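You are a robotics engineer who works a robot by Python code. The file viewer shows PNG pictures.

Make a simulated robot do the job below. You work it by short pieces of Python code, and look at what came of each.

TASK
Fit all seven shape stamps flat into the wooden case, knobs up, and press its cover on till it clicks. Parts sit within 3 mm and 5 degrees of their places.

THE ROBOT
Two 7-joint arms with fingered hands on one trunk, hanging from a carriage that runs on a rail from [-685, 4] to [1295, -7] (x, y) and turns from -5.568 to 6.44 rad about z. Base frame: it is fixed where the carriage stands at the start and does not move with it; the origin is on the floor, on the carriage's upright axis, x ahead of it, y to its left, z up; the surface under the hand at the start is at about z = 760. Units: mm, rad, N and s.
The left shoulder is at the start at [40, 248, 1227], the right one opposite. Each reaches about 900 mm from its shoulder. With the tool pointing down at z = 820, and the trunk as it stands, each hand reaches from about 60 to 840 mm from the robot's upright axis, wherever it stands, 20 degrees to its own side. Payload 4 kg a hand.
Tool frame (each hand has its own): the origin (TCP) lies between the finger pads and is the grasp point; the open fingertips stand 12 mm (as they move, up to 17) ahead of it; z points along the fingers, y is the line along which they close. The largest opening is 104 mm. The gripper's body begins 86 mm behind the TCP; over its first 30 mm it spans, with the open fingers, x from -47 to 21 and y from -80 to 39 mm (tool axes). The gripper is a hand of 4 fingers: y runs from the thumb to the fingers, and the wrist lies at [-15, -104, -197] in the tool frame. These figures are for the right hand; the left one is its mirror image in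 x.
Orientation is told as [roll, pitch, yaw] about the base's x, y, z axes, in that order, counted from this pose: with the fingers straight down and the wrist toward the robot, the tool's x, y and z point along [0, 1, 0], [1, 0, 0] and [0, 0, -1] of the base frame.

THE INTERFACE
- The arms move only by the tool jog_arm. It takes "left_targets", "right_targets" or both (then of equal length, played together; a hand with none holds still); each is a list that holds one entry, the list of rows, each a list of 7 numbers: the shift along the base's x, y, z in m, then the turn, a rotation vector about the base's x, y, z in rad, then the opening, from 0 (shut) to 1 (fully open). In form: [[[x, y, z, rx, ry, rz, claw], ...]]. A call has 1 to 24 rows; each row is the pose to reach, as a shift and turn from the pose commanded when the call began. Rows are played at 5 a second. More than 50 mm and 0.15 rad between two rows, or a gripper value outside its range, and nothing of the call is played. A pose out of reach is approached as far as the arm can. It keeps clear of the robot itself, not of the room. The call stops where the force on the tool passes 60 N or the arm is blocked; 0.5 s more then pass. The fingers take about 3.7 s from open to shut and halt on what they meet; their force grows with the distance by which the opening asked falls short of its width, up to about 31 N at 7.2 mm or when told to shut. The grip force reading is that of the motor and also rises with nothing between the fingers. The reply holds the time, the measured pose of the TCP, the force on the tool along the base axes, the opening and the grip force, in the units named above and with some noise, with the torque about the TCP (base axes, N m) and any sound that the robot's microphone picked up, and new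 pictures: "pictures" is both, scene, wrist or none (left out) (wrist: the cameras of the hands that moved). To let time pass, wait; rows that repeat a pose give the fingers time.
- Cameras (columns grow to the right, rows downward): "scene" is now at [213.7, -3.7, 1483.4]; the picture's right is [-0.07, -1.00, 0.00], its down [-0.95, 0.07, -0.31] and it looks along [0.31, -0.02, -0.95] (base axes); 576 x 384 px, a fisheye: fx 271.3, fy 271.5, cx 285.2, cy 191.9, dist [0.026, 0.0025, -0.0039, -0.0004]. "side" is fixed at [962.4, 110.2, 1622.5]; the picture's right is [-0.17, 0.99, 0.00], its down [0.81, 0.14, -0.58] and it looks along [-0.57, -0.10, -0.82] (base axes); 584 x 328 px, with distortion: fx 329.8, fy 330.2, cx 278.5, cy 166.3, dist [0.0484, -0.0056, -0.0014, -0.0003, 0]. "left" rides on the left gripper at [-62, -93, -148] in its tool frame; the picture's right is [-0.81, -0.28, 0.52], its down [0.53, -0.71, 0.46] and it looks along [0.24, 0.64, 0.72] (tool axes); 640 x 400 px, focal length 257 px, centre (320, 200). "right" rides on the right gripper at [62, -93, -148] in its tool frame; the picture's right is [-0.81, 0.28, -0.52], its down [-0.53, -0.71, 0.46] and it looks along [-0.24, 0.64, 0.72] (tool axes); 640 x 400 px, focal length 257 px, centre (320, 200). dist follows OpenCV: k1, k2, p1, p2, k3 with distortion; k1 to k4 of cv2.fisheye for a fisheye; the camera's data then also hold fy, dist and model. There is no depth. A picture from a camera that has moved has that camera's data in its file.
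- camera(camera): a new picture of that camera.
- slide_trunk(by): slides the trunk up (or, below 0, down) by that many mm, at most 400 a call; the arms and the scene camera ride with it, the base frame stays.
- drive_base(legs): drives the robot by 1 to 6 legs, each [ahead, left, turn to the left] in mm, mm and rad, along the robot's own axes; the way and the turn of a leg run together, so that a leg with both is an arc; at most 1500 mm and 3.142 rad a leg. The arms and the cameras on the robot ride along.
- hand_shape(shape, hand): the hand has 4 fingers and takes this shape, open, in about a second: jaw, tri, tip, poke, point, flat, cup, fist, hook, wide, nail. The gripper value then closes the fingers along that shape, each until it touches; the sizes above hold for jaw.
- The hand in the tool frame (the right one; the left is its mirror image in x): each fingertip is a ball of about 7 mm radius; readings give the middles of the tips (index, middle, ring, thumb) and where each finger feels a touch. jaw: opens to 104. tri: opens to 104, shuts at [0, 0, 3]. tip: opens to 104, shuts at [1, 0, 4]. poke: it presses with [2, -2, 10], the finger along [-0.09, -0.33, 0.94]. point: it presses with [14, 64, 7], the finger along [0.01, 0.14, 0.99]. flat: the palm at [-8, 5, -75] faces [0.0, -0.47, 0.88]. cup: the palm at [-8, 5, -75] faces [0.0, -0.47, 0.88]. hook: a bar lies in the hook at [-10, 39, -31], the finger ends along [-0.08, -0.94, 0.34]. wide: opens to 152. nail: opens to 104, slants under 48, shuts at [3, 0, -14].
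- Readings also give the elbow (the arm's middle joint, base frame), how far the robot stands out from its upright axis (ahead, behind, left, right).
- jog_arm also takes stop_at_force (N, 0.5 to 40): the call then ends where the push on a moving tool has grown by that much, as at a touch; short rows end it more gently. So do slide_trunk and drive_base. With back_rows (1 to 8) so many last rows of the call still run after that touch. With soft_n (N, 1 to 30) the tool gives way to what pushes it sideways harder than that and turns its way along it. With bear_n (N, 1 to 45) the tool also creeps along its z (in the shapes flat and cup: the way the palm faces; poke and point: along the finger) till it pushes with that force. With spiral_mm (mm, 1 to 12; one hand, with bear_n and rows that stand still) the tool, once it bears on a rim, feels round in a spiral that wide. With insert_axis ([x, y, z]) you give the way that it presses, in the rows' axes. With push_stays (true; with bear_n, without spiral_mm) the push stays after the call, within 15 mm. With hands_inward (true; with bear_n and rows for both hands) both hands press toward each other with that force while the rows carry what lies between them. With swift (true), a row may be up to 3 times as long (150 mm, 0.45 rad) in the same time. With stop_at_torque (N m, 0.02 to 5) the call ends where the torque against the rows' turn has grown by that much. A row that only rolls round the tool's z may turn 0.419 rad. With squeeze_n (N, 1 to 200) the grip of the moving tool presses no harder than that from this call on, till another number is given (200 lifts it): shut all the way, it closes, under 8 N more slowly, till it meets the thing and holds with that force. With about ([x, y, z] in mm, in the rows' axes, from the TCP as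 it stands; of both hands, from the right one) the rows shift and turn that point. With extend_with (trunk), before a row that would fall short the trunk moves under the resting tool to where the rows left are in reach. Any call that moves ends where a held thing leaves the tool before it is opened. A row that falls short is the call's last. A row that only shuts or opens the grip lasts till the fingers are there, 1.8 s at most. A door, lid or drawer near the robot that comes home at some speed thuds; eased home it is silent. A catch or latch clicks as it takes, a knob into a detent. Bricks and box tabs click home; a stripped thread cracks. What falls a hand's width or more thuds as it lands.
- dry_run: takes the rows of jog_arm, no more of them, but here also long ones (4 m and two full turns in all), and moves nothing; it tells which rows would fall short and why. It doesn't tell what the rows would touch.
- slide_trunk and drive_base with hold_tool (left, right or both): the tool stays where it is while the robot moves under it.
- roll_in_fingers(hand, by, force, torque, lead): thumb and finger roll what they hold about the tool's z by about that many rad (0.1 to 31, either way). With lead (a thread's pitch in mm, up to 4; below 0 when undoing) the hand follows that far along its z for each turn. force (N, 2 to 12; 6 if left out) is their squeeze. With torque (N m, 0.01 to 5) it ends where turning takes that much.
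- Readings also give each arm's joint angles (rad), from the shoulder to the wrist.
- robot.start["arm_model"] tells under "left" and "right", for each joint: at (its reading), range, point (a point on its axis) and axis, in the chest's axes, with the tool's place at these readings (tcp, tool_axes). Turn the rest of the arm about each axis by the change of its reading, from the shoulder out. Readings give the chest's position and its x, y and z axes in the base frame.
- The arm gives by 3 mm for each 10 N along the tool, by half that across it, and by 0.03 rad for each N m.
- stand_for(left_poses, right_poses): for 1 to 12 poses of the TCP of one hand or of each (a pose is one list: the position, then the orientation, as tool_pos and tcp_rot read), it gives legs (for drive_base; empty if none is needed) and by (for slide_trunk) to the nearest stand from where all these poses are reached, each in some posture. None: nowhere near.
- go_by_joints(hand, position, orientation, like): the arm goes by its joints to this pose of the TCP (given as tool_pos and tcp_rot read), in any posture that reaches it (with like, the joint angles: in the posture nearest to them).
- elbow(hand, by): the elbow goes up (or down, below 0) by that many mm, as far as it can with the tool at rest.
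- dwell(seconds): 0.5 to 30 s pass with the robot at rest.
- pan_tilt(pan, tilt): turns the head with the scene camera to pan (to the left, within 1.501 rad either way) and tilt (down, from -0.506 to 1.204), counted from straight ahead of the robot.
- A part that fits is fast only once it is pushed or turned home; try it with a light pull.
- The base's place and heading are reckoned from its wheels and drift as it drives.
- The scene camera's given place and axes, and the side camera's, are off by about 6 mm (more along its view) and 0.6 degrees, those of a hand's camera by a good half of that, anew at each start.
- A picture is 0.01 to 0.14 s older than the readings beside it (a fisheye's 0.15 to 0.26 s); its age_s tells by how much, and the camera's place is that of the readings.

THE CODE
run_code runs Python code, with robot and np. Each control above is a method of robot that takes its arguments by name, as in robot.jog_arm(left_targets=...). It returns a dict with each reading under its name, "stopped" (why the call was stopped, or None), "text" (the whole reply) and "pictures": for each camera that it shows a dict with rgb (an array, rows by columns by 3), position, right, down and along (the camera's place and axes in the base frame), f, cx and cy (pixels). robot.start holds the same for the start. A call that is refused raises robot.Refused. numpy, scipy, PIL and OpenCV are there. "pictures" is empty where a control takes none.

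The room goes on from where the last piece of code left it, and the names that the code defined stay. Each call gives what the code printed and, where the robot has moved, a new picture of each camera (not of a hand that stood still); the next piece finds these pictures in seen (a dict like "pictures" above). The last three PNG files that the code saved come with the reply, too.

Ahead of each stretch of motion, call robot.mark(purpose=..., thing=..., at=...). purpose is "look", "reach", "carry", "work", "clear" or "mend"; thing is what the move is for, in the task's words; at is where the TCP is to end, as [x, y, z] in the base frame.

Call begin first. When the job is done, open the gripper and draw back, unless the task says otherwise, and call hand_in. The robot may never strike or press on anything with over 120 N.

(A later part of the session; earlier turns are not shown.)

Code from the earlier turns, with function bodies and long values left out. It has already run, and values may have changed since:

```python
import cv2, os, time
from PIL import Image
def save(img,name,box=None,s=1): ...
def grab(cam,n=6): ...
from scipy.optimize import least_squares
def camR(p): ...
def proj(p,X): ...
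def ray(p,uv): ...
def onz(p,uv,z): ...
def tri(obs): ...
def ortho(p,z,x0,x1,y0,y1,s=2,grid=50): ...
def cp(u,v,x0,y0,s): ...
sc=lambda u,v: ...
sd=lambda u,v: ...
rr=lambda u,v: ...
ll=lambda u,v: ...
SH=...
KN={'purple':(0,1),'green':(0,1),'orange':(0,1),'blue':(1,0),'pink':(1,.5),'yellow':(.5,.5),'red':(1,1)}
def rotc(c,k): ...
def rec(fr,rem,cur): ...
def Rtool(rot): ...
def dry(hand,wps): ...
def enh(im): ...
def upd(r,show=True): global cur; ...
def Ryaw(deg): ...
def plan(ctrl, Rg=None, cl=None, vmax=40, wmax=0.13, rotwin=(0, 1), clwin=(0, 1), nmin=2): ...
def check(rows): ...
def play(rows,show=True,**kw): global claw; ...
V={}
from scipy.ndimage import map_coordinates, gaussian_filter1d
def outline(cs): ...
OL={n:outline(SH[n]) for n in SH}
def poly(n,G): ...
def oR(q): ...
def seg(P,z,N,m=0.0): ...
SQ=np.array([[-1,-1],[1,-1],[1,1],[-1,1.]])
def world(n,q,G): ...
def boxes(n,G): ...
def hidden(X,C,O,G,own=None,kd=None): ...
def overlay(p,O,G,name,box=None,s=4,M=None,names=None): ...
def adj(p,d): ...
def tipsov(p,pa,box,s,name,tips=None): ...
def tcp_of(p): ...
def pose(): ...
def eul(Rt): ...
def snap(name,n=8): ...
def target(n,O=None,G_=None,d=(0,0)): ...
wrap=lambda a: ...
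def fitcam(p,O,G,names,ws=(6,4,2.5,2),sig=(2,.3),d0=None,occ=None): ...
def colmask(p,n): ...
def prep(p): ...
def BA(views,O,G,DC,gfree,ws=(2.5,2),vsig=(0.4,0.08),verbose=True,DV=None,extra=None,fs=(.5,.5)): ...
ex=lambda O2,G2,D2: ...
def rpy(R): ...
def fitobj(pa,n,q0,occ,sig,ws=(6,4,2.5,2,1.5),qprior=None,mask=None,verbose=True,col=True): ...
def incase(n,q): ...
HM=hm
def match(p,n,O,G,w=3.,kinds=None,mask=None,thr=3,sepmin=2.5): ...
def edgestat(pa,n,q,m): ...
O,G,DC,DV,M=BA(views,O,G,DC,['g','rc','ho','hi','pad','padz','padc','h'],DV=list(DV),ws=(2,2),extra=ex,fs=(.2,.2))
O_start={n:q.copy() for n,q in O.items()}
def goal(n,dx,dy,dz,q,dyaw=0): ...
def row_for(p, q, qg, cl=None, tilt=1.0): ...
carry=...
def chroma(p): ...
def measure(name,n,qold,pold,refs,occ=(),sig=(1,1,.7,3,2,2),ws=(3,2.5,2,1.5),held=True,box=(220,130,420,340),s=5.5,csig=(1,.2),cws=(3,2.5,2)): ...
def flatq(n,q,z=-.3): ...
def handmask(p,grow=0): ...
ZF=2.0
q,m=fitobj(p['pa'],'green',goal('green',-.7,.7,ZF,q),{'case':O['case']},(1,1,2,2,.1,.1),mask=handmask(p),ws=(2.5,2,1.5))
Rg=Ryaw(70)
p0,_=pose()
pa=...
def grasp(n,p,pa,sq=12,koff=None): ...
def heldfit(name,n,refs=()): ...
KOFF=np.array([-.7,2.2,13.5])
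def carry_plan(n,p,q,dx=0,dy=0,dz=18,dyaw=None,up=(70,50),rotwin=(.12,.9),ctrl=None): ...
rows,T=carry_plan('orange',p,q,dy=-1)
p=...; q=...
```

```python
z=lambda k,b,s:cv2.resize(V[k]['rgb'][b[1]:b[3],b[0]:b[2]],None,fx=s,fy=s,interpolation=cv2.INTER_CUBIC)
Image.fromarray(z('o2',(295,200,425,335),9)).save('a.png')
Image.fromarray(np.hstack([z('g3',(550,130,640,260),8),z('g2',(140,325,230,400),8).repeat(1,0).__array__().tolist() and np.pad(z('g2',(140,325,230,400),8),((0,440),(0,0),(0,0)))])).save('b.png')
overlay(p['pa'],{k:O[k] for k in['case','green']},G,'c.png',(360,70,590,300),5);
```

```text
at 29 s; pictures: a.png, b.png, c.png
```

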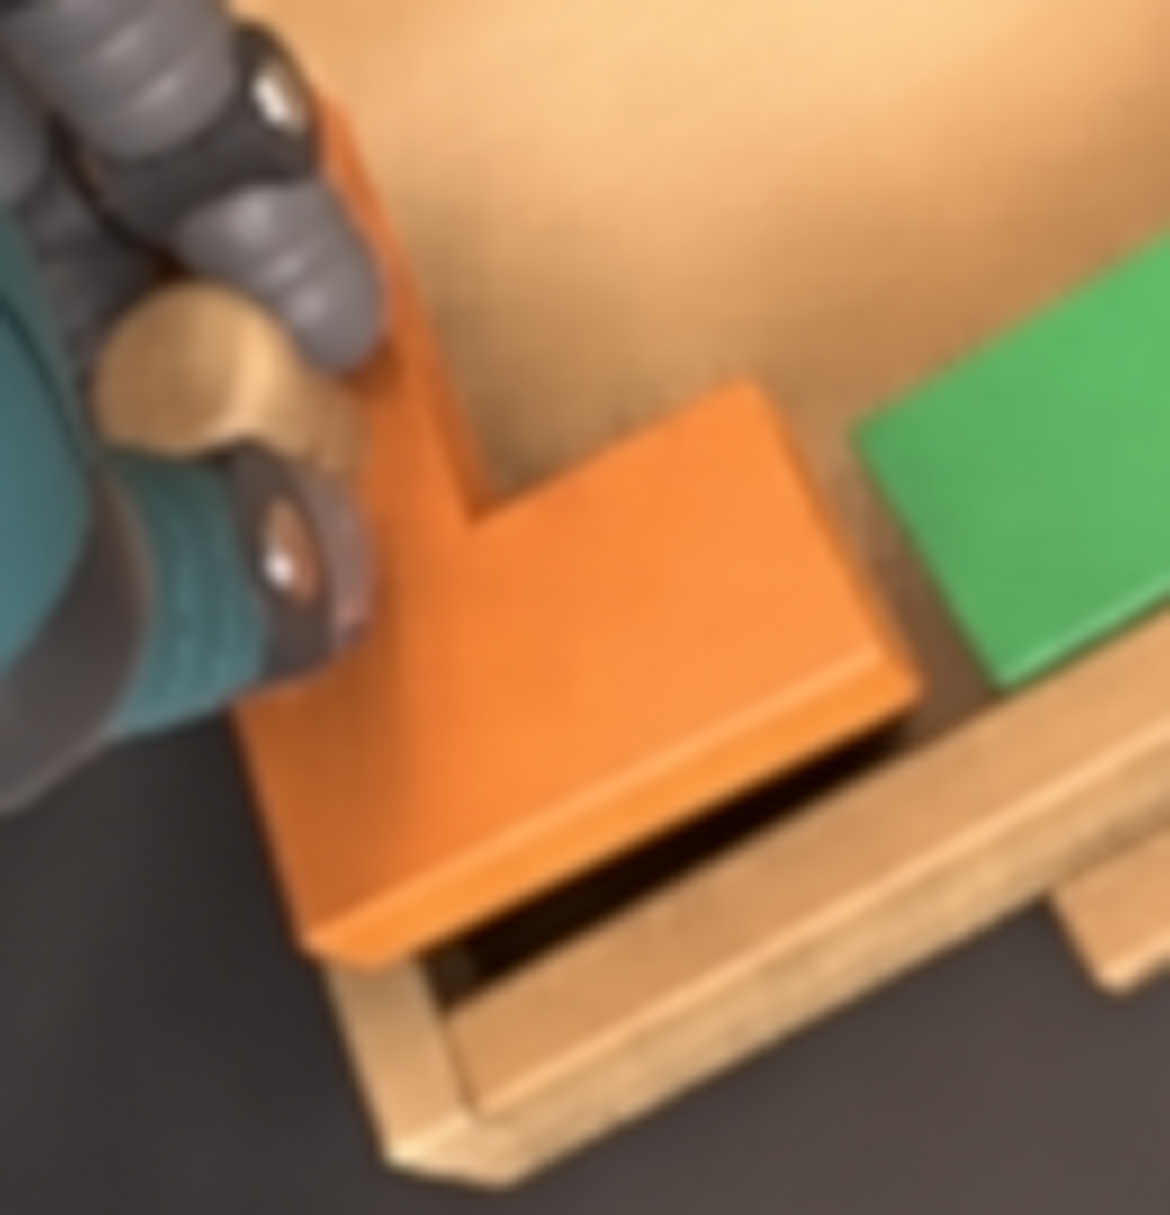

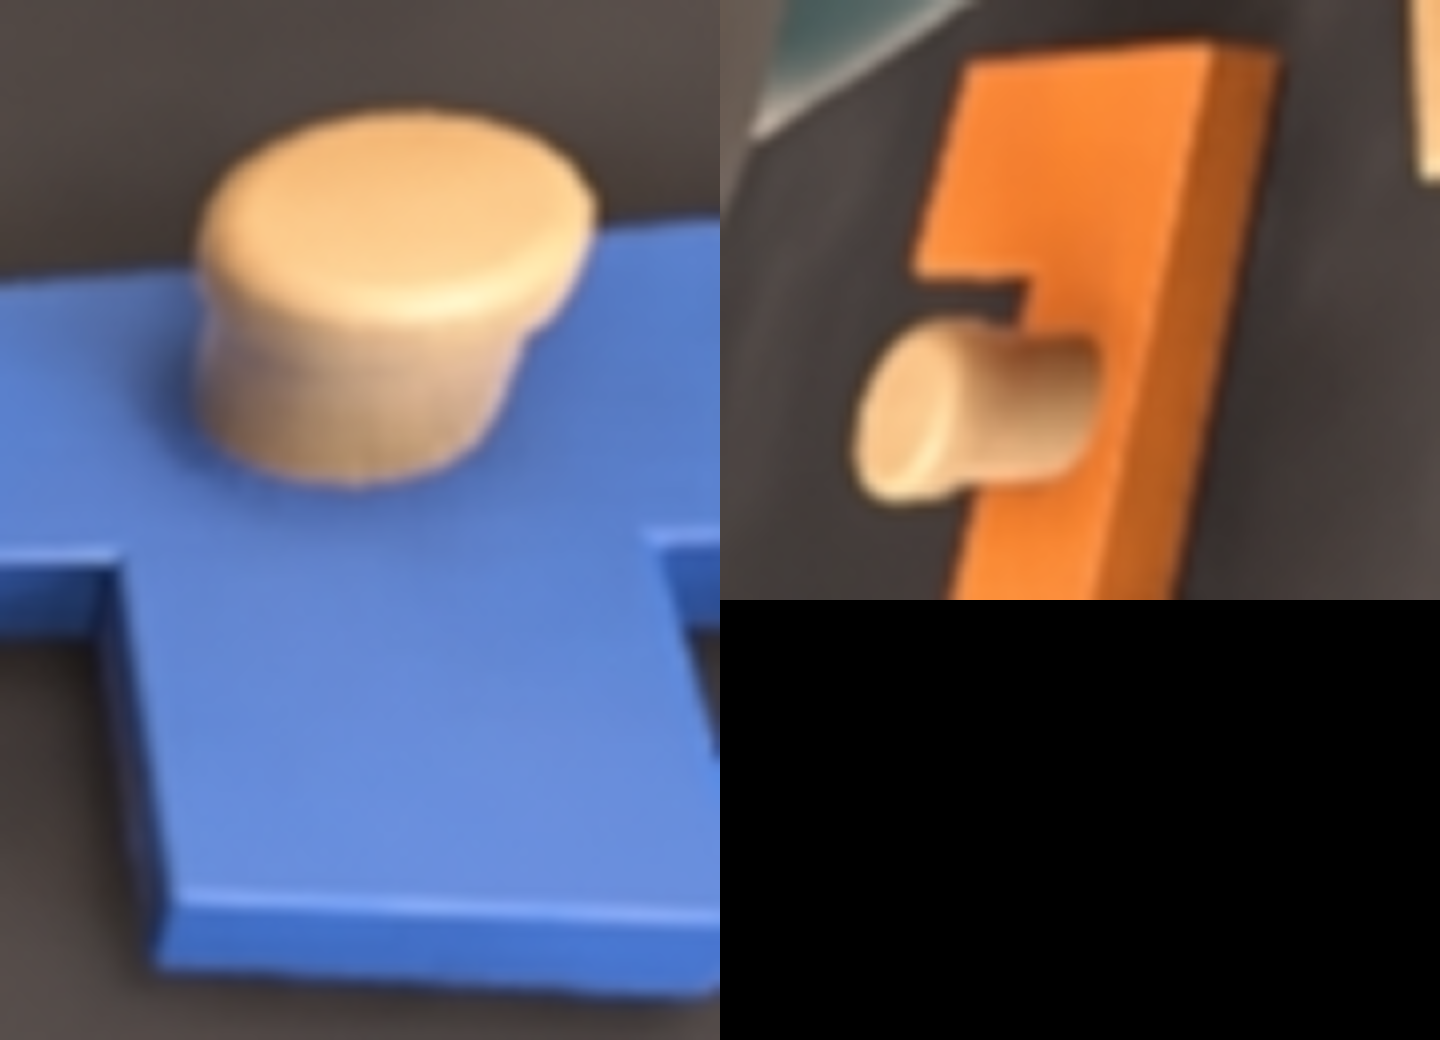

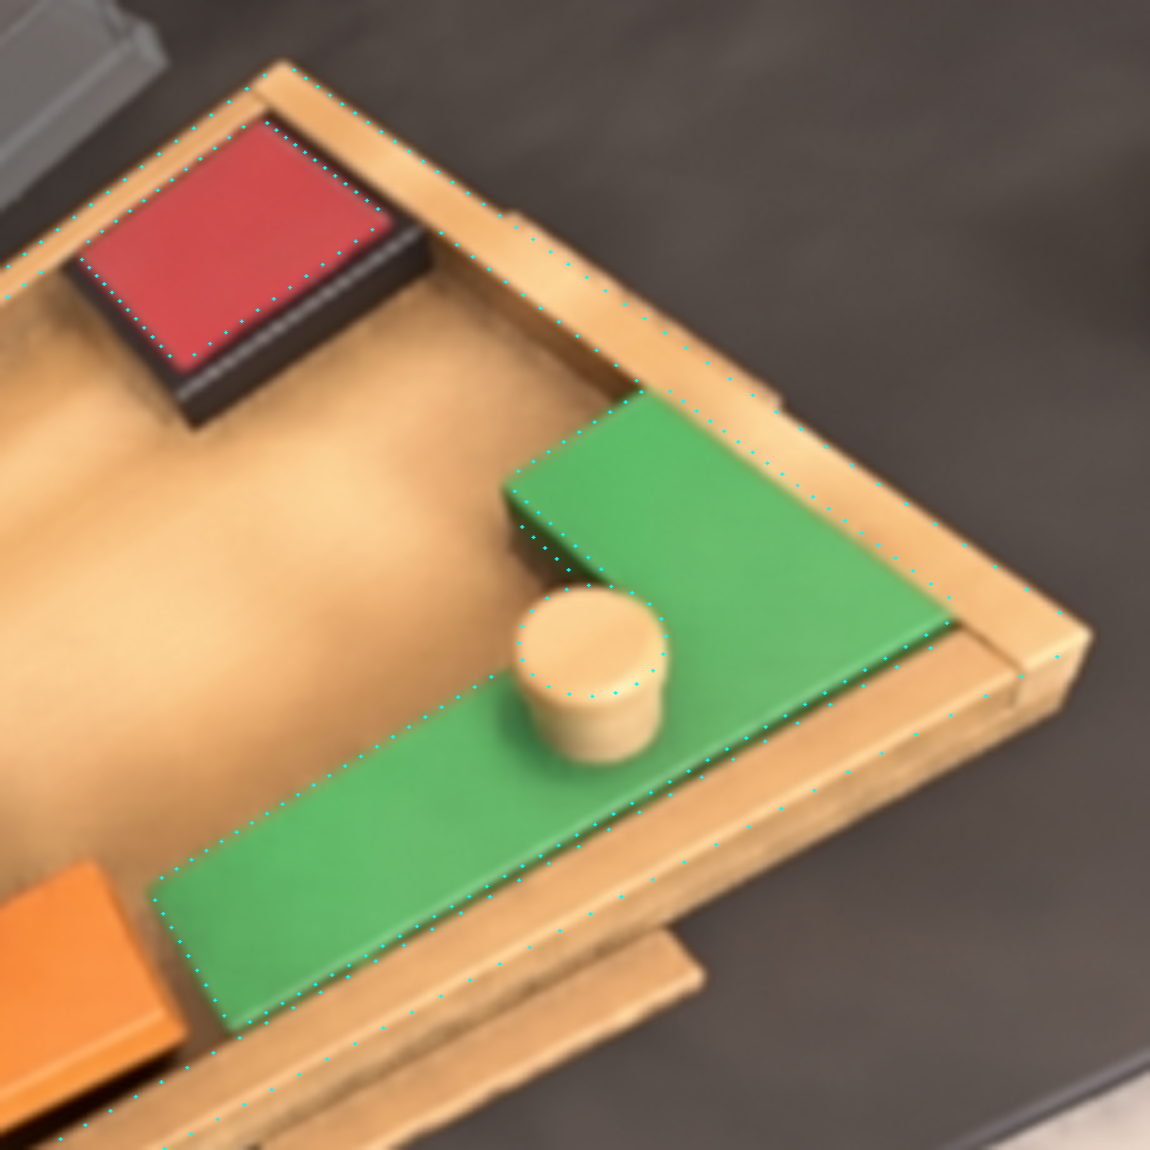

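```python
G.update(b=.7,bk=1.2,rs=6.5,rc=7.6,h=10.,g=.4,ho=83.8,hi=75.7,pb=24.8,pbz=2.,hw=16.,padz=3.,pad=21.)
def ring(r,z,N=24):
    a=np.arange(N)*2*np.pi/N; return np.c_[r*np.cos(a),r*np.sin(a),np.full(N,z)],np.c_[-np.sin(a),np.cos(a),0*a],np.arange(N)//6
_LC={}
def local2(n,G):
    key=(n,)+tuple(G[k] for k in(('c','g','h','b','rc','bk','hk','rs') if n in SH else('ho','hi','b','hw','pb','pbz','padc','pad','padz')))
    if key in _LC: return _LC[key]
    if len(_LC)>3000: _LC.clear()
    b=G['b']; F=[]   # kind, rounding, depth of the face beside it, points, tangents, ids
    if n in SH:
        P=(OL[n][0]-KN[n])*G['c']+OL[n][1]*(G['g']+b); N=(np.abs(np.roll(OL[n][0],-1,0)-OL[n][0]).sum(1)*10-1).astype(int)
        F=[('top',b,G['h'])+seg(P,-b,N),('bot',b,G['h'])+seg(P,-G['h']+b,N),('cap',G['bk'],0)+ring(G['rc']-G['bk'],G['hk']-G['bk']),('foot',0,0)+ring(G['rs'],0)]
    elif n=='case':
        a,t,c=seg(SQ*(G['ho']-b),-G['hw']+b,[40]*4); k=np.tile(np.abs(np.arange(40)-19.5)>10.5,4)
        a2,t2,c2=seg(SQ*(G['pb']-b)-G['padc'],G['pbz']-b,[12]*4); k2=(c2==1)|(c2==2)
        F=[('out',b,16)+seg(SQ*(G['ho']-b),-b,[40]*4),('in',b,8)+seg(SQ[::-1]*(G['hi']+b),-b,[36]*4),('cbot',b,16,a[k],t[k],c[k]),('ptop',b,10,a2[k2],t2[k2],c2[k2]),('pbot',b,10,a2[k2]-[0,0,10-2*b],t2[k2],c2[k2]),('pad',0,0)+seg(SQ*G['pad']-G['padc'],G['padz'],[12]*4)]
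    r=dict(X=np.vstack([f[3] for f in F]),T=np.vstack([f[4] for f in F]),id=np.concatenate([f[5] for f in F]),kd=np.concatenate([[f[0]]*len(f[3]) for f in F]),b=np.concatenate([[f[1]]*len(f[3]) for f in F]),dep=np.concatenate([[f[2]]*len(f[3]) for f in F]))
    r['upper']=np.isin(r['kd'],['top','out','in','ptop','cap','pad']); _LC[key]=r; return r
def feat(n,q,G,C,idx=None):
    L=local2(n,G); R=oR(q); s=slice(None) if idx is None else idx
    X=L['X'][s]@R.T+q[:3]; T=L['T'][s]@R.T; up=R[:,2]; out=np.cross(T,up); v=C-X; v/=np.linalg.norm(v,axis=1)[:,None]
    fc=(v*out).sum(1)>0; nn=np.cross(T,v); nn/=np.linalg.norm(nn,axis=1)[:,None]
    inner=fc&L['upper'][s]
    return X+L['b'][s][:,None]*np.where(inner[:,None],(out+up)*.707,nn),T,out,fc,inner,up
def match2(p,n,O,G,w=2.,mask=None,thr=2.,col=False):
    q=O[n]; L=local2(n,G); kd=L['kd']; C=p['position']; X,T,out,fc,inner,up=feat(n,q,G,C)
    uv=proj(p,X); t=proj(p,X+T*.5)-uv; t/=np.linalg.norm(t,axis=1)[:,None]; nr=np.c_[-t[:,1],t[:,0]]
    nr*=np.sign(((proj(p,X+out*.5)-uv)*nr).sum(1))[:,None]; hgt,wid=p['rgb'].shape[:2]
    Xo=X+out*.5+up*np.where(L['upper'],.5,0)[:,None]
    ok=((X-C)@p['along']>30)&(uv[:,0]>5)&(uv[:,0]<wid-6)&(uv[:,1]>5)&(uv[:,1]<hgt-6)&~hidden(Xo,C,O,G,n,np.where(kd=='foot','cap',kd))
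    sep=np.abs(((proj(p,X-up*L['dep'][:,None])-uv)*nr).sum(1))
    ok&=(L['upper']|fc)&~(inner&(sep<4.5))
    # drop points that run close beside an edge of another thing
    for k,qk in O.items():
        if k!=n and k!='mat':
            Xk,Tk,ok_,fk,_,upk=feat(k,qk,G,C); Lk=local2(k,G); s_=(Lk['upper']|fk)&((Xk-C)@p['along']>30)&~hidden(Xk+ok_*.5+upk*.5,C,O,G,k,np.where(Lk['kd']=='foot','cap',Lk['kd']))
            if s_.any():
                uk=np.vstack([proj(p,Xk[s_]+Tk[s_]*e) for e in(-1.3,0,1.3)]); ok&=np.sqrt(((uv[:,None]-uk[None])**2).sum(2)).min(1)>NEAR
    if mask is None: mask=p.get('mask')
    if mask is not None: ok&=(mask[np.clip(uv[:,1].round().astype(int),0,hgt-1),np.clip(uv[:,0].round().astype(int),0,wid-1)]==0)|((kd=='cap')&bool(col))
    idx=np.where(ok)[0]
    if len(idx)==0: return idx,np.zeros((0,2)),np.zeros((0,2)),np.zeros(0)
    s=np.arange(-w-3,w+3.01,.2); pts=uv[idx,None]+nr[idx,None]*s[None,:,None]
    I=np.mean([np.stack([map_coordinates(p['sp'][k],[pts[...,1]+e*t[idx,1,None],pts[...,0]+e*t[idx,0,None]],prefilter=False,mode='nearest') for k in range(3)],-1) for e in(-.7,.7)],0)
    D=gaussian_filter1d(I,2,axis=1,order=1)/.2
    narrow=~L['upper'][idx]&(sep[idx]<4.5)&(kd[idx]!='foot')
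    Fc=I[:,s<-2.5].mean(1); Fc/=np.linalg.norm(Fc,axis=1)[:,None]
    D=np.where(narrow[:,None,None],D-(D*Fc[:,None]).sum(2,keepdims=True)*Fc[:,None],D)
    g=np.linalg.norm(D,axis=2); lum=D.sum(2); k_=kd[idx][:,None]; inn=inner[idx]
    g=np.where((((k_=='out')&~inn[:,None])|((k_=='cap')&bool(col)))&(lum>0),0,g)
    th=thr*np.sqrt(np.clip(I.mean((1,2)),3,200)/68)[:,None]*np.where(narrow,.4,1)[:,None]
    pk=np.zeros_like(g,bool); pk[:,1:-1]=(g[:,1:-1]>g[:,:-2])&(g[:,1:-1]>=g[:,2:]); pk&=(np.abs(s)<=w)&(g>th)
    sc_=np.where(pk,np.sqrt(g)*np.exp(-.5*(s/(w*.8))**2),0); j=np.clip(sc_.argmax(1),1,len(s)-2); good=sc_.max(1)>0
    r=np.arange(len(idx)); a,b,c=g[r,j-1],g[r,j],g[r,j+1]; off=s[j]+.2*np.clip(.5*(a-c)/(a-2*b+c-1e-9),-1,1)
    win=np.abs(s[None]-off[:,None]*.5)<2.6; gg=np.clip(g-.2*b[:,None],0,None)*win; off=np.where(inn,(gg*s).sum(1)/(gg.sum(1)+1e-9),off)
    sg=np.where(inn,.6,np.where(narrow,.4,np.where(np.isin(kd[idx],['foot','pad','cbot']),.35,.2)))
    key=np.char.add(kd[idx],L['id'][idx].astype(str))
    cnt=np.array([((key==k)&good).sum() for k in key]); wt=1/(sg*np.sqrt(1+cnt/3))
    return idx[good],(uv[idx]+nr[idx]*off[:,None])[good],nr[idx][good],wt[good]
NEAR=2.5
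def raw2(pa,n,q,G,m): return ((proj(pa,feat(n,q,G,pa['position'],m[0])[0])-m[1])*m[2]).sum(1)
rob=lambda r,k:k*np.sign(r)*np.sqrt(np.log1p((r/k)**2))
def edgestat(pa,n,q,m):
    L=local2(n,G); r=-raw2(pa,n,q,G,m); kd=L['kd'][m[0]]; ids=L['id'][m[0]]
    print('  ',n,' '.join('%s%d(%d)%+.2f'%(k,i,s.sum(),np.median(r[s])) for k,i in sorted(set(zip(kd.tolist(),ids))) for s in [(kd==k)&(ids==i)]))
def overlay(p,O,G,name,box=None,s=4,M=None,names=None):
    box=box or (0,0,p['rgb'].shape[1],p['rgb'].shape[0])
    im=cv2.resize(p['rgb'][box[1]:box[3],box[0]:box[2]],None,fx=s,fy=s,interpolation=cv2.INTER_CUBIC)
    f=lambda u:tuple(int(round(x*16)) for x in (u-box[:2]+.5)*s-.5)
    for n in names or O:
        if n=='mat': continue
        L=local2(n,G); X,T,out,fc,inner,up=feat(n,O[n],G,p['position'])
        v=(L['upper']|fc)&~hidden(X+out*.5+up*.5,p['position'],O,G,n,np.where(L['kd']=='foot','cap',L['kd']))&((X-p['position'])@p['along']>30)
        for u in proj(p,X[v]):
            if np.abs(u).max()<2000: cv2.circle(im,f(u),22,(0,255,255),-1,cv2.LINE_AA,4)
    for m in M or []:
        for u in m[1]: cv2.circle(im,f(u),18,(120,0,160),-1,cv2.LINE_AA,4)
    if name: Image.fromarray(im).save(name)
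    return im
def BA2(vs,Q,G,dc,gfree,ws=(3,2,1.5),DV=None):
    # vs: (view, {name: key in Q}); keys ending in '+' lie in the case
    Q={k:q.copy() for k,q in Q.items()}; G=dict(G); keys=sorted({k for v in vs for k in v[1].values()})
    def un(x):
        G2=dict(G); G2.update(zip(gfree,x)); k=len(gfree); Q2={}
        for n in keys: Q2[n]=np.array([x[k],x[k+1],G2['zt']+(G2['hw'] if n=='case' else G2['hw']+G2['zf'] if n[-1]=='+' else G2['h']),x[k+2],0,0]);k+=3
        return Q2,G2,x[k:k+8],x[k+8:].reshape(-1,6)
    x=np.r_[[G[g] for g in gfree],np.concatenate([Q[n][[0,1,3]] for n in keys]),dc,np.zeros(6*len(vs)) if DV is None else np.ravel(DV)]
    for w in ws:
        Q,G,dc,DV=un(x); M=[]
        for vi,(p,ns) in enumerate(vs):
            pa=adj(adj(p,dc),DV[vi]); Ov={n:Q[k] for n,k in ns.items()}
            for n,k in ns.items():
                m=match2(pa,n,Ov,G,w)
                if len(m[0])>3: M.append((vi,n,k,m))
        def res(x):
            Q2,G2,d2,DV2=un(x); PA=[adj(adj(v[0],d2),DV2[i]) for i,v in enumerate(vs)]
            return np.r_[np.concatenate([rob(raw2(PA[vi],n,Q2[k],G2,m),w/4)*m[3] for vi,n,k,m in M]),d2/[2.5,2.5,3,.3,.3,.3,.2,.2],(DV2/np.repeat([.6,.12],3)).ravel(),(G2['zt']+G2['h']-782.8)/.7]
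        r=least_squares(res,x,max_nfev=8,x_scale='jac'); x=r.x
    Q,G,dc,DV=un(x); sdv=np.sqrt(np.diag(np.linalg.pinv(r.jac.T@r.jac)))
    print('cost',round(r.cost,1),len(r.fun),{g:(round(G[g],2),round(sdv[i],2)) for i,g in enumerate(gfree)}); print({n:Q[n][:4].round(2).tolist() for n in keys}); print(dc.round(2)); print(DV.round(2))
    return Q,G,dc,DV,M
G['zf']=2.; G['zt']=772.6
Q={**O_start,'green+':O['green']}
idm=lambda *a:{k.rstrip('+'):k for k in a}
vs=[(V['start'],idm('case','green','orange','purple')),(V['v1'],idm('case','green','purple')),(V['g0'],idm('green','purple'))]+[(V[k],idm('case','blue','pink','orange')) for k in('g2','g3','g4')]+[(V['g5'],idm('case','blue','pink','orange','green+')),(V['o0'],idm('case','orange')),(V['o2'],idm('case','blue','pink','green+'))]
V['g5']['mask']=handmask(V['g5'])
m=HM.copy(); cv2.fillPoly(m,[np.array([(300,225),(332,205),(351,250),(381,237),(402,278),(347,305),(328,310),(315,280)])],255); V['o2']['mask']=m
t=time.time(); Q,G2_,dc,DVs,M=BA2(vs,Q,G,DC['left'],['zt','hw','zf','g','b','h','rc','hk','rs','ho','hi','pb','pbz','padc','pad','padz']); print(time.time()-t)
G=G2_
for vi,n,k,m in M:
    if vi in(3,6,7,8): print(vi,end=''); edgestat(adj(adj(vs[vi][0],dc),DVs[vi]),n,Q[k],m)
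```

```text
cost 182.7 4041 {'zt': (772.39, 0.69), 'hw': (16.42, 0.19), 'zf': (2.08, 0.19), 'g': (0.61, 0.06), 'b': (0.14, 0.2), 'h': (10.37, 0.14), 'rc': (7.73, 0.03), 'hk': (19.97, 0.09), 'rs': (6.78, 0.05), 'ho': (83.55, 0.11), 'hi': (75.82, 0.09), 'pb': (24.89, 0.15), 'pbz': (-1.21, 0.24), 'padc': (50.65, 0.12), 'pad': (20.54, 0.16), 'padz': (2.86, 0.25)}
{'blue': [255.97, 176.52, 782.76, -27.79], 'case': [445.53, 97.65, 788.81, -0.41], 'green': [601.42, -71.65, 782.76, -30.02], 'green+': [407.36, 160.95, 790.89, -90.12], 'orange': [593.81, 180.42, 782.76, -19.2], 'pink': [300.5, -56.62, 782.76, 39.17], 'purple': [725.9, -19.18, 782.76, 15.42]}
[ 0.09  0.58 -2.52  0.04  0.15 -0.14 -0.03  0.04]
[[ 0.27 -0.36 -0.41  0.15  0.04  0.01]
 [ 0.2  -0.06  0.74 -0.04 -0.09  0.02]
 [ 0.35  0.    0.05  0.03  0.07  0.01]
 [-0.02 -0.18 -0.06 -0.02 -0.02 -0.03]
 [ 1.04  0.16 -0.22 -0.04  0.06 -0.  ]
 [-0.34  0.23  0.36  0.04 -0.02 -0.01]
 [-0.69 -0.26 -0.24 -0.07  0.01 -0.  ]
 [-0.49  0.15  0.18  0.03 -0.07 -0.06]
 [-0.31  0.36 -0.49 -0.08  0.05  0.04]]
11.575539350509644
3   case cbot2(18)+1.08 cbot3(18)-0.36 in0(14)+0.12 in1(13)+0.30 in3(10)+0.17 out0(11)+0.04 out1(18)-0.04 out2(36)-0.92 pad0(9)+0.40 pbot2(7)-0.03 ptop2(7)-0.81
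3   blue bot2(19)-0.09 bot3(9)-1.34 bot4(9)-0.01 bot6(8)-0.01 cap1(1)+0.06 cap2(6)+0.11 cap3(5)-0.01 foot0(6)+0.15 foot1(5)+0.04 foot3(1)+0.19 top0(30)-0.14 top1(9)-0.03 top2(19)+0.30 top4(9)+0.08 top5(9)-0.03 top6(9)+0.14 top7(7)+0.02
3   pink bot3(9)+0.01 bot4(9)+0.03 bot5(9)-0.00 bot6(19)+0.02 cap1(3)-0.18 cap2(6)-0.02 cap3(3)-0.06 foot0(6)-0.03 foot1(3)-0.08 foot3(3)-0.03 top0(8)+0.04 top2(19)+0.03 top3(9)+0.25 top4(9)+0.29 top5(9)+0.09 top6(19)+0.29 top7(9)-0.01
3   orange bot2(4)+0.11 bot5(20)+0.03 cap0(6)-0.03 cap1(1)+0.02 cap3(5)+0.01 foot1(5)+0.01 foot2(6)-0.04 foot3(1)+0.14 top0(19)+0.04 top1(9)+0.01 top3(3)-0.03 top5(20)+0.54
6   case cbot2(13)+1.30 cbot3(18)-0.79 in0(20)-0.04 in1(10)+0.40 in2(3)+0.30 in3(12)-0.06 out0(18)+0.01 out1(13)-0.05 out2(26)-0.06 pad0(12)-0.16 pad1(12)-0.15 pbot2(12)+0.07 ptop2(12)-0.75
6   blue bot2(19)-0.04 bot3(9)-1.36 bot4(9)-0.01 bot6(2)+0.06 cap1(1)+0.03 cap2(6)+0.02 cap3(6)+0.08 foot0(6)+0.10 foot1(5)-0.02 top0(25)-0.10 top1(9)-0.02 top2(19)+0.18 top4(9)-0.08 top5(9)-0.05 top6(2)+0.09
6   pink bot3(9)-0.08 bot4(9)-0.01 bot5(9)-0.00 bot6(19)+0.02 cap1(3)-0.16 cap2(6)+0.05 cap3(4)-0.11 foot0(6)-0.11 foot1(3)-0.06 foot3(2)-0.19 top0(9)-0.00 top2(19)+0.06 top3(9)-0.07 top4(9)+0.23 top5(9)+0.11 top6(19)+0.21 top7(9)-0.03
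6   orange bot2(2)+0.10 bot5(28)-0.02 foot1(5)-0.14 foot2(6)-0.10 top0(1)-0.92 top3(11)+0.07 top4(3)-0.01 top5(28)+0.54
6   green cap1(1)-0.15 foot1(3)+0.13 foot2(6)+0.04 foot3(2)-0.91 top1(9)+0.11 top2(9)+0.03 top3(3)-0.08 top5(14)+1.27
7   case cbot1(5)-1.41 in0(15)-0.21 in1(11)-0.02 out1(14)-0.11 out2(20)+0.02
7   orange bot0(19)+0.43 bot1(9)+0.21 bot3(18)-0.87 cap0(4)+0.10 cap1(6)+0.01 cap2(3)-0.11 foot0(2)+0.06 foot2(2)+0.22 foot3(6)+0.45 top0(3)-0.14 top2(9)+0.09 top4(8)-0.07 top5(10)+0.05
8   case cbot2(18)+1.03 in0(27)-0.15 in2(21)+0.51 in3(7)+0.02 out0(35)+0.02 out1(3)-0.01 out2(39)-0.40 out3(28)-0.09 pad0(12)+0.63 pad3(12)-0.12 pbot1(12)-0.86 pbot2(12)-0.03 ptop2(12)-0.97
8   blue bot1(8)+0.07 bot2(4)-0.13 top0(6)+0.03 top1(9)-0.41 top2(3)+0.12
8   pink bot3(9)+0.03 bot4(9)+0.02 bot5(9)-0.01 bot6(19)+0.22 cap1(2)-0.03 cap2(6)+0.07 cap3(2)-0.16 foot0(6)-0.09 foot1(2)-0.11 foot3(4)-0.02 top0(4)+0.00 top1(3)+0.01 top2(19)+0.04 top3(9)+0.18 top4(9)+0.27 top5(9)+0.23 top6(15)+0.28
8   green bot2(1)+1.14 cap0(5)-0.52 cap2(2)-0.02 cap3(6)-0.05 foot0(1)-0.33 foot1(5)+0.00 foot2(4)+0.04 top0(19)-0.04 top1(9)-0.00 top2(7)+0.11 top3(22)+0.08 top4(9)-0.08 top5(27)+1.06
at 29 s; pictures: none, as the robot has not moved
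```

```python
DC['left']=dc
for k,v in Q.items():
    if k!='green': O[k.rstrip('+')]=v.copy()
for k in('yellow','red'): O[k][2]=G['zt']+G['h']
_m2=match2
def match2(p,n,O,G,w=2.,drop=(),**kw):
    m=_m2(p,n,O,G,w,**kw); L=local2(n,G); kd=L['kd'][m[0]]; key=np.char.add(kd,L['id'][m[0]].astype(str))
    k=~np.isin(kd,['ptop','cbot',*drop])&~np.isin(key,list(drop)+['-']); return tuple(a[k] for a in m)
def fitcam(p,O,G,names,ws=(4,2.5,1.5),sig=(1,.2),d0=None,drop=()):
    d=np.zeros(6) if d0 is None else d0.copy()
    for w in ws:
        pa=adj(p,d); M={n:match2(pa,n,{k:O[k] for k in names},G,w,drop=drop) for n in names}; M={n:m for n,m in M.items() if len(m[0])}
        rs=lambda d:np.r_[np.concatenate([rob(raw2(adj(p,d),n,O[n],G,m),w/4)*m[3] for n,m in M.items()]),d/np.repeat(sig,3)]
        d=least_squares(rs,d).x
    pa=adj(p,d); print('cam',d.round(2),[(n,len(m[0]),round(float(np.median(np.abs(raw2(pa,n,O[n],G,m)))),2)) for n,m in M.items()])
    return pa,d,M
def fitobj(pa,n,q0,occ,sig,ws=(5,3.5,2.5,2,1.5),qprior=None,mask=None,col=True,drop=()):
    q=q0.copy(); qp=q0 if qprior is None else qprior; sig=np.array(sig,float)
    for w in ws:
        m=match2(pa,n,{**occ,n:q},G,w,mask=mask,col=col,drop=drop)
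        s=least_squares(lambda q:np.r_[rob(raw2(pa,n,q,G,m),w/3)*m[3],(q-qp)/sig],q); q=s.x
    print(n,q.round(2),'sd',np.sqrt(np.diag(np.linalg.inv(s.jac.T@s.jac))).round(2)); edgestat(pa,n,q,m)
    return q,m
def measure(name,n,qold,pold,refs,occ=(),sig=(1,1,.5,3,2.5,2.5),ws=(4,3,2,1.5),held=True,box=(250,165,420,335),s=7,csig=(1,.2),cws=(4,2.5,1.5),drop=('foot',),new=True):
    p=snap(name) if new else V[name]; p['tcp'],p['Rt']=tcp_of(p); base=HM if held else handmask(p)
    p0=adj(p,DC['left']); q0=carry(qold,pold,p) if held else qold
    mk=np.zeros((400,640),np.uint8); P=poly(n,G)
    for zz in np.linspace(0,-G['h'],6): cv2.fillPoly(mk,[proj(p0,np.c_[P,np.full(len(P),zz)]@oR(q0).T+q0[:3]).round().astype(np.int32)],255)
    p['mask']=base|cv2.dilate(mk,np.ones((11,11),np.uint8))
    pa,d,Mc=fitcam(p0,O,G,refs,ws=cws,sig=csig); p['pa']=pa
    dR=pa['R']@p0['R'].T; p['tcp']=pa['position']+dR@(p['tcp']-p0['position']); p['Rt']=dR@p['Rt']
    q0=carry(qold,pold,p) if held else qold; print('predicted',incase(n,q0).round(2))
    q,m=fitobj(pa,n,q0,{k:O[k] for k in occ},sig,mask=base,ws=ws,drop=drop if held else (),col=held)
    print('in tool',(p['Rt'].T@(q[:3]-p['tcp'])).round(2),'IN CASE',incase(n,q).round(2))
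    overlay(pa,{**{k:O[k] for k in refs},n:q},G,'a.png',box,s,M=[m]+list(Mc.values()))
    return p,q
p1=V['o1']; pa1=adj(p1,DC['left'])
q1,m=fitobj(pa1,'orange',np.r_[593.7,182.7,782.8,-18,0,0],{},[2,2,.6,6,3,3],mask=HM,drop=('foot',)); print('in tool',(p1['Rt'].T@(q1[:3]-p1['tcp'])).round(2))
overlay(pa1,{'orange':q1},G,'b.png',(290,200,420,320),8,M=[m])
p,q=measure('o2','orange',q1,p1,['case','blue','pink','green'],ws=(6,4,3,2,1.5),new=False)
```

```text
orange [593.37 182.2  783.14 -17.68  -0.7    1.7 ] sd [0.17 0.2  0.41 0.44 0.86 0.72]
   orange bot0(19)+0.14 bot1(8)+0.19 bot3(6)-0.49 cap0(4)-1.17 cap1(6)+0.32 cap2(2)-0.83 top0(19)-0.42 top2(9)+0.07 top5(6)-0.04
in tool [-0.22  2.15 12.34]
cam [-0.33  0.35 -0.52 -0.08  0.05  0.04] [('case', 210, 0.16), ('blue', 30, 0.13), ('pink', 136, 0.09), ('green', 117, 0.12)]
predicted [-0.02 -1.64 18.55  0.29  1.06 -1.35]
orange [508.45 133.33 807.09 176.62   0.54  -0.71] sd [0.17 0.17 0.36 0.41 0.74 0.71]
   orange bot0(19)+0.05 bot1(9)-0.28 bot3(7)+0.11 cap0(4)-0.21 cap1(6)+0.16 cap2(2)-0.75 top0(19)-0.44 top2(9)+0.02 top5(6)-0.06
in tool [-0.05  1.87 12.61] IN CASE [ 0.16 -1.37 18.28 -2.96  0.54 -0.71]
at 29 s; pictures: b.png, a.png
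```

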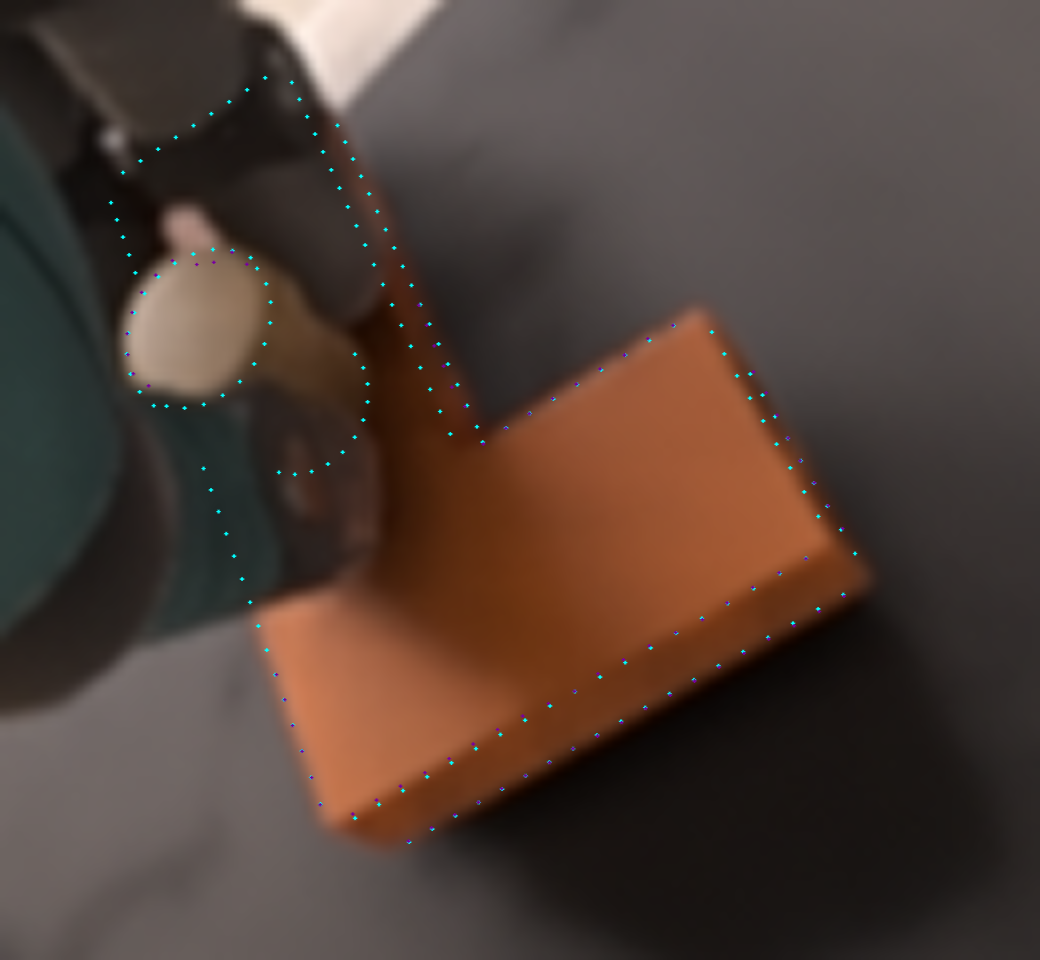

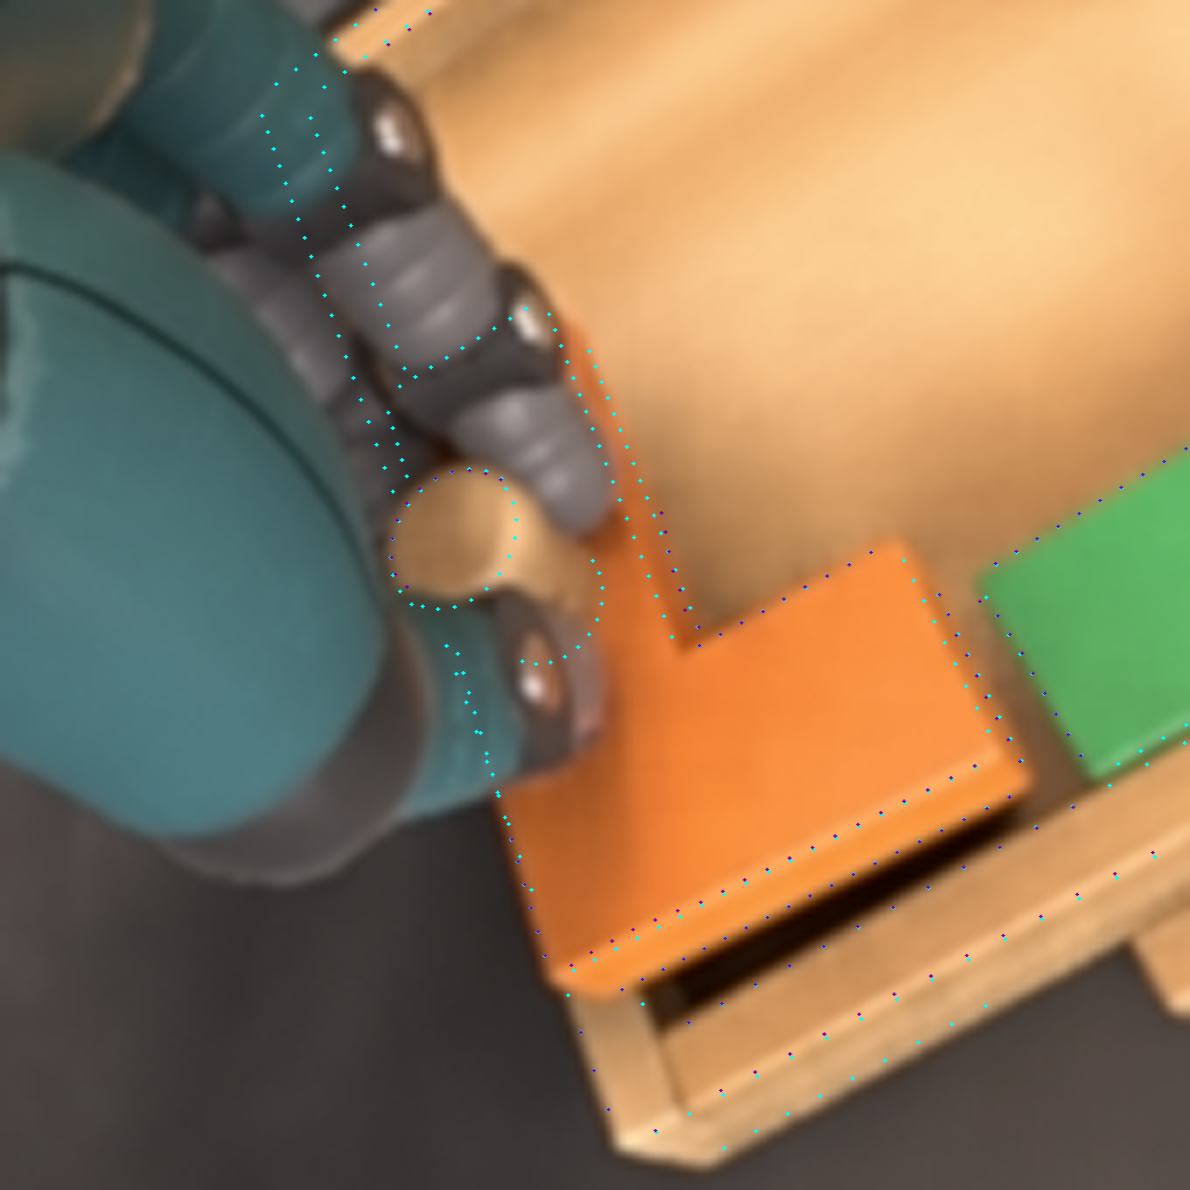

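```python
rows=[row_for(p,q,goal('orange',-.5,-1,z,q),tilt=0) for z in (16.5,14,11.5,9,6)]
print(np.array(rows).round(4))
play(rows,stop_at_force=3.5)
p,q=measure('o3','orange',q,p,['case','blue','pink','green'],occ=['case','green'])
```

```text
[[-0.0008  0.0004 -0.0018 -0.0006 -0.0005  0.0517  0.    ]
 [-0.0008  0.0004 -0.0043 -0.0006 -0.0005  0.0517  0.    ]
 [-0.0008  0.0004 -0.0068 -0.0006 -0.0005  0.0517  0.    ]
 [-0.0008  0.0004 -0.0093 -0.0006 -0.0005  0.0517  0.    ]
 [-0.0008  0.0004 -0.0123 -0.0006 -0.0005  0.0517  0.    ]]
time_s: 29.9
left_tool_pos: [507.7, 137.8, 807.7]
left_tcp_rot: [-0.004, -0.001, -1.565]
left_wrist_force: [0.0, -0.6, 0.0]
left_wrist_torque: [-0.02, 0.01, -0.01]
left_opening: 8.4
left_gripper_force: 12.1
left_shape: tri
left_fingertips: [[-9.2, 10.4, 3.4], [8.5, 10.0, 3.5], [24.9, -6.0, -66.1], [0.6, -10.2, 2.3]]
left_touch: [[-6.4, 7.0, 2.5], [4.6, 5.5, 3.7], -, [0.1, -6.5, 3.2]]
left_joint angles: [0.585, 0.593, -0.745, 1.525, 1.358, -1.29, -1.063]
left_elbow: [214.9, 416.9, 1009.3]
left joints allow a turn about the tool's z of: [2.269, -2.967]
robot x, y, heading: [-2.1, -0.6, 0.001]
stands out: [586.0, 94.0, 496.0, 324.0]
chest position: [-0.4, 0.2, 1228.0]
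o3 tcp [507.22 135.66 807.31] rot [ -0.17  -0.12 -89.66]
cam [-0.81  0.7  -0.68 -0.01  0.09  0.02] [('case', 228, 0.15), ('blue', 20, 0.33), ('pink', 105, 0.08), ('green', 118, 0.12)]
predicted [-0.53 -0.11  6.33  0.06  0.6  -0.66]
orange [507.92 134.37 795.44 179.83  -1.29  -1.34] sd [0.22 0.43 0.41 0.65 1.35 0.75]
   orange bot3(7)-0.31 cap0(4)-0.08 cap1(5)+0.24 cap2(2)-0.75 top0(19)+0.38 top2(9)-0.04 top5(6)-0.06
in tool [ 0.09  2.1  12.32] IN CASE [-0.38 -0.33  6.62  0.24 -1.29 -1.34]
at 30 s; pictures: scene, left, side, a.png
```

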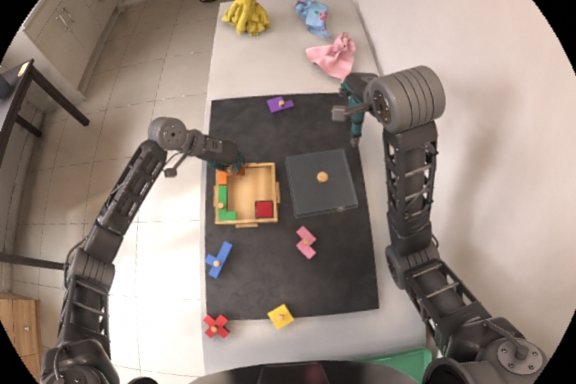

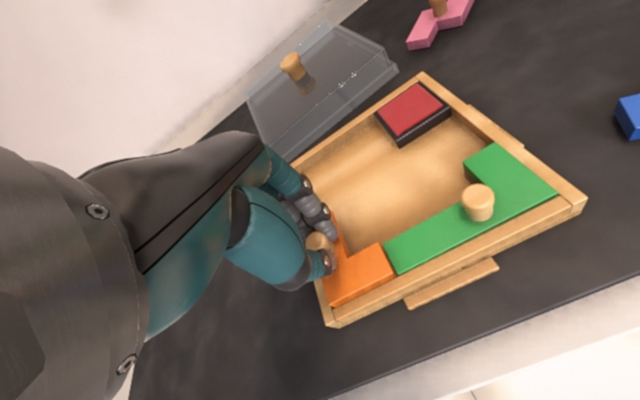

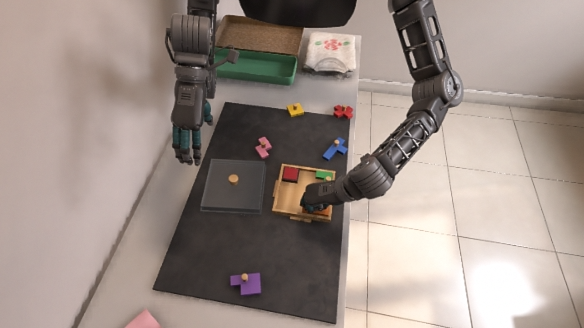

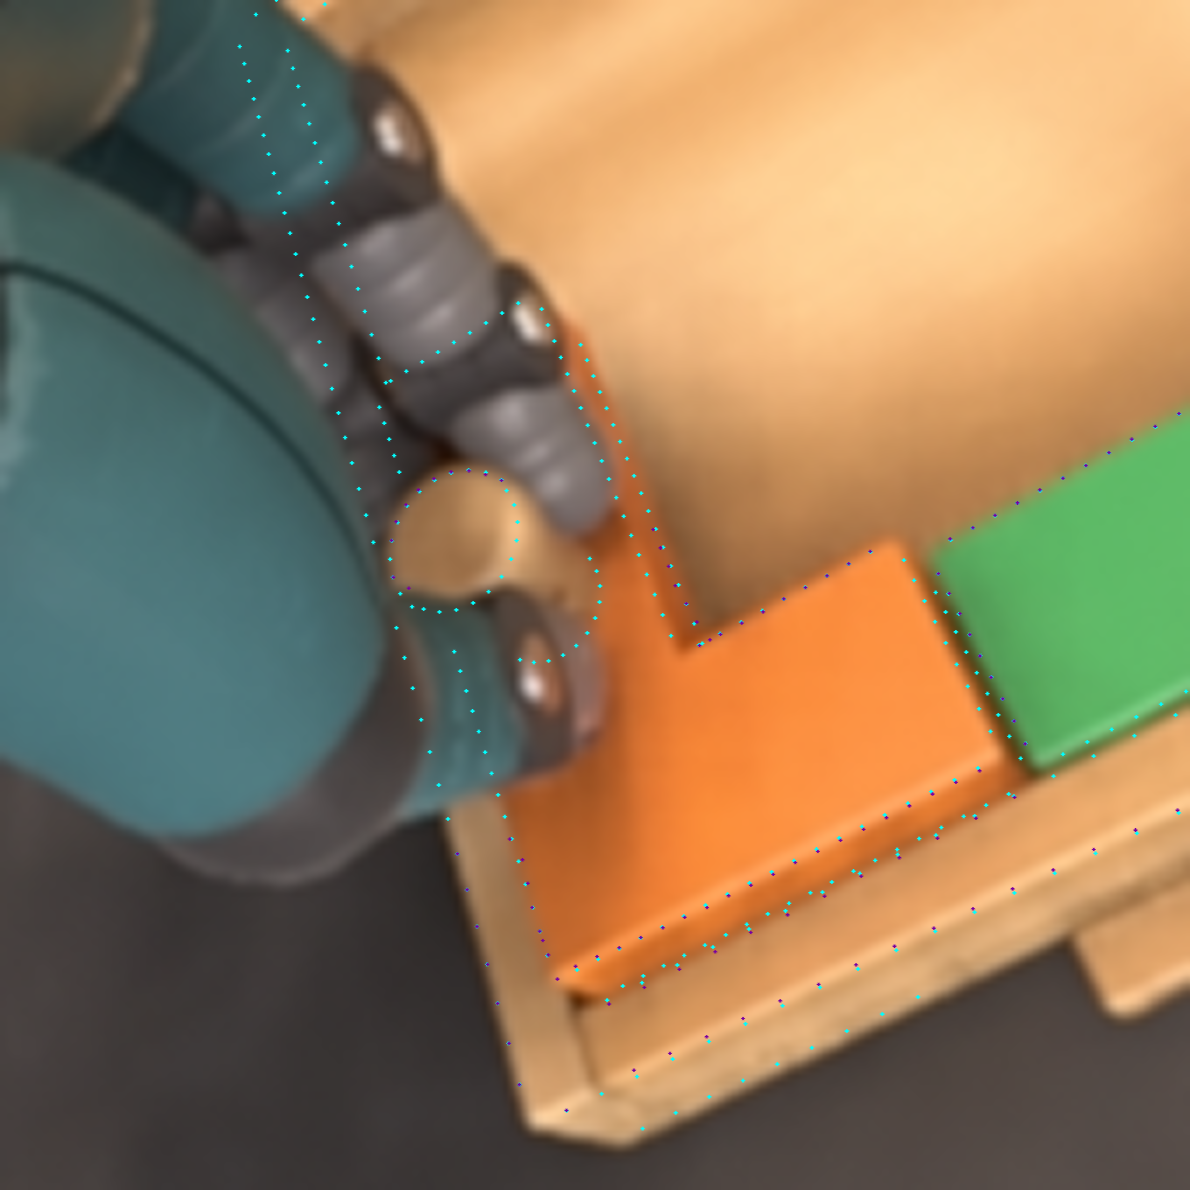

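```python
rows=[row_for(p,q,goal('orange',x,y,z,q),tilt=0) for x,y,z in [(.4,.3,4.8),(.9,.7,3.2),(.9,.7,2.1)]]
play(rows,stop_at_force=5)
p,q=measure('o4','orange',q,p,['case','blue','pink','green'],occ=['case','green'])
if incase('orange',q)[2]<3.2:
    robot.mark(purpose='clear',thing='orange L stamp',at=[508.,137.,845.])
    play([[0,0,0,0,0,0,.14],[0,0,0,0,0,0,.27]],show=False)
    p,q=measure('o5','orange',np.r_[q[:2],O['case'][2]+G['zf'],q[3],0,0],p,['case','blue','pink','green'],occ=['case','green'],held=False,sig=(1,1,.7,2,.1,.1),ws=(2.5,2,1.5))
```

```text
time_s: 31.0
left_tool_pos: [508.3, 136.9, 802.7]
left_tcp_rot: [-0.004, -0.001, -1.565]
left_wrist_force: [-0.5, 0.0, -0.4]
left_wrist_torque: [-0.01, -0.03, -0.04]
left_opening: 8.6
left_gripper_force: 11.8
left_shape: tri
left_fingertips: [[-8.0, 9.9, 2.4], [8.5, 10.0, 3.5], [24.9, -6.0, -66.1], [-0.5, -9.6, 1.6]]
left_touch: [[-5.5, 7.5, 3.2], [6.4, 5.6, 4.3], -, [0.3, -6.2, 2.6]]
left_joint angles: [0.583, 0.588, -0.747, 1.511, 1.358, -1.285, -1.073]
left_elbow: [214.0, 412.0, 1006.1]
left joints allow a turn about the tool's z of: [2.269, -2.967]
robot x, y, heading: [-2.1, -0.6, 0.001]
stands out: [586.0, 94.0, 494.0, 324.0]
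chest position: [-0.4, 0.2, 1228.0]
o4 tcp [508.76 136.5  802.05] rot [ -0.14  -0.18 -89.74]
cam [-1.   -0.59 -0.7  -0.06  0.07 -0.03] [('case', 230, 0.13), ('blue', 16, 0.35), ('pink', 95, 0.07), ('green', 126, 0.13)]
predicted [ 0.74 -0.32  2.02  0.22 -1.34 -1.36]
orange [508.77 134.66 791.05 180.16  -1.5    0.88] sd [0.23 0.44 0.42 0.6  1.52 0.76]
   orange bot3(7)-0.01 cap0(3)+0.08 cap1(5)+0.12 cap2(3)+1.33 top0(19)+0.15 top2(9)-0.07 top3(3)+0.36
in tool [-0.19  1.8  12.1 ] IN CASE [ 0.47 -0.03  2.24  0.57 -1.5   0.88]
o5 tcp [509.17 136.45 802.56] rot [ -0.11  -0.17 -89.72]
cam [-1.02 -0.54 -0.63 -0.05  0.11 -0.04] [('case', 224, 0.13), ('blue', 16, 0.18), ('pink', 97, 0.08), ('green', 123, 0.13)]
predicted [ 0.47 -0.03  2.08  0.57  0.    0.  ]
orange [509.06 135.07 791.24 179.25   0.01   0.01] sd [0.24 0.35 0.6  0.26 0.1  0.1 ]
   orange bot3(14)+0.02 foot0(3)+0.19 foot2(3)-0.00 foot3(6)+0.17 top0(19)+0.40 top2(9)+0.00 top5(3)+0.05
in tool [-0.24  1.36 12.31] IN CASE [ 0.76  0.37  2.43 -0.34  0.01  0.01]
at 32 s; pictures: scene, left, side, a.png
```

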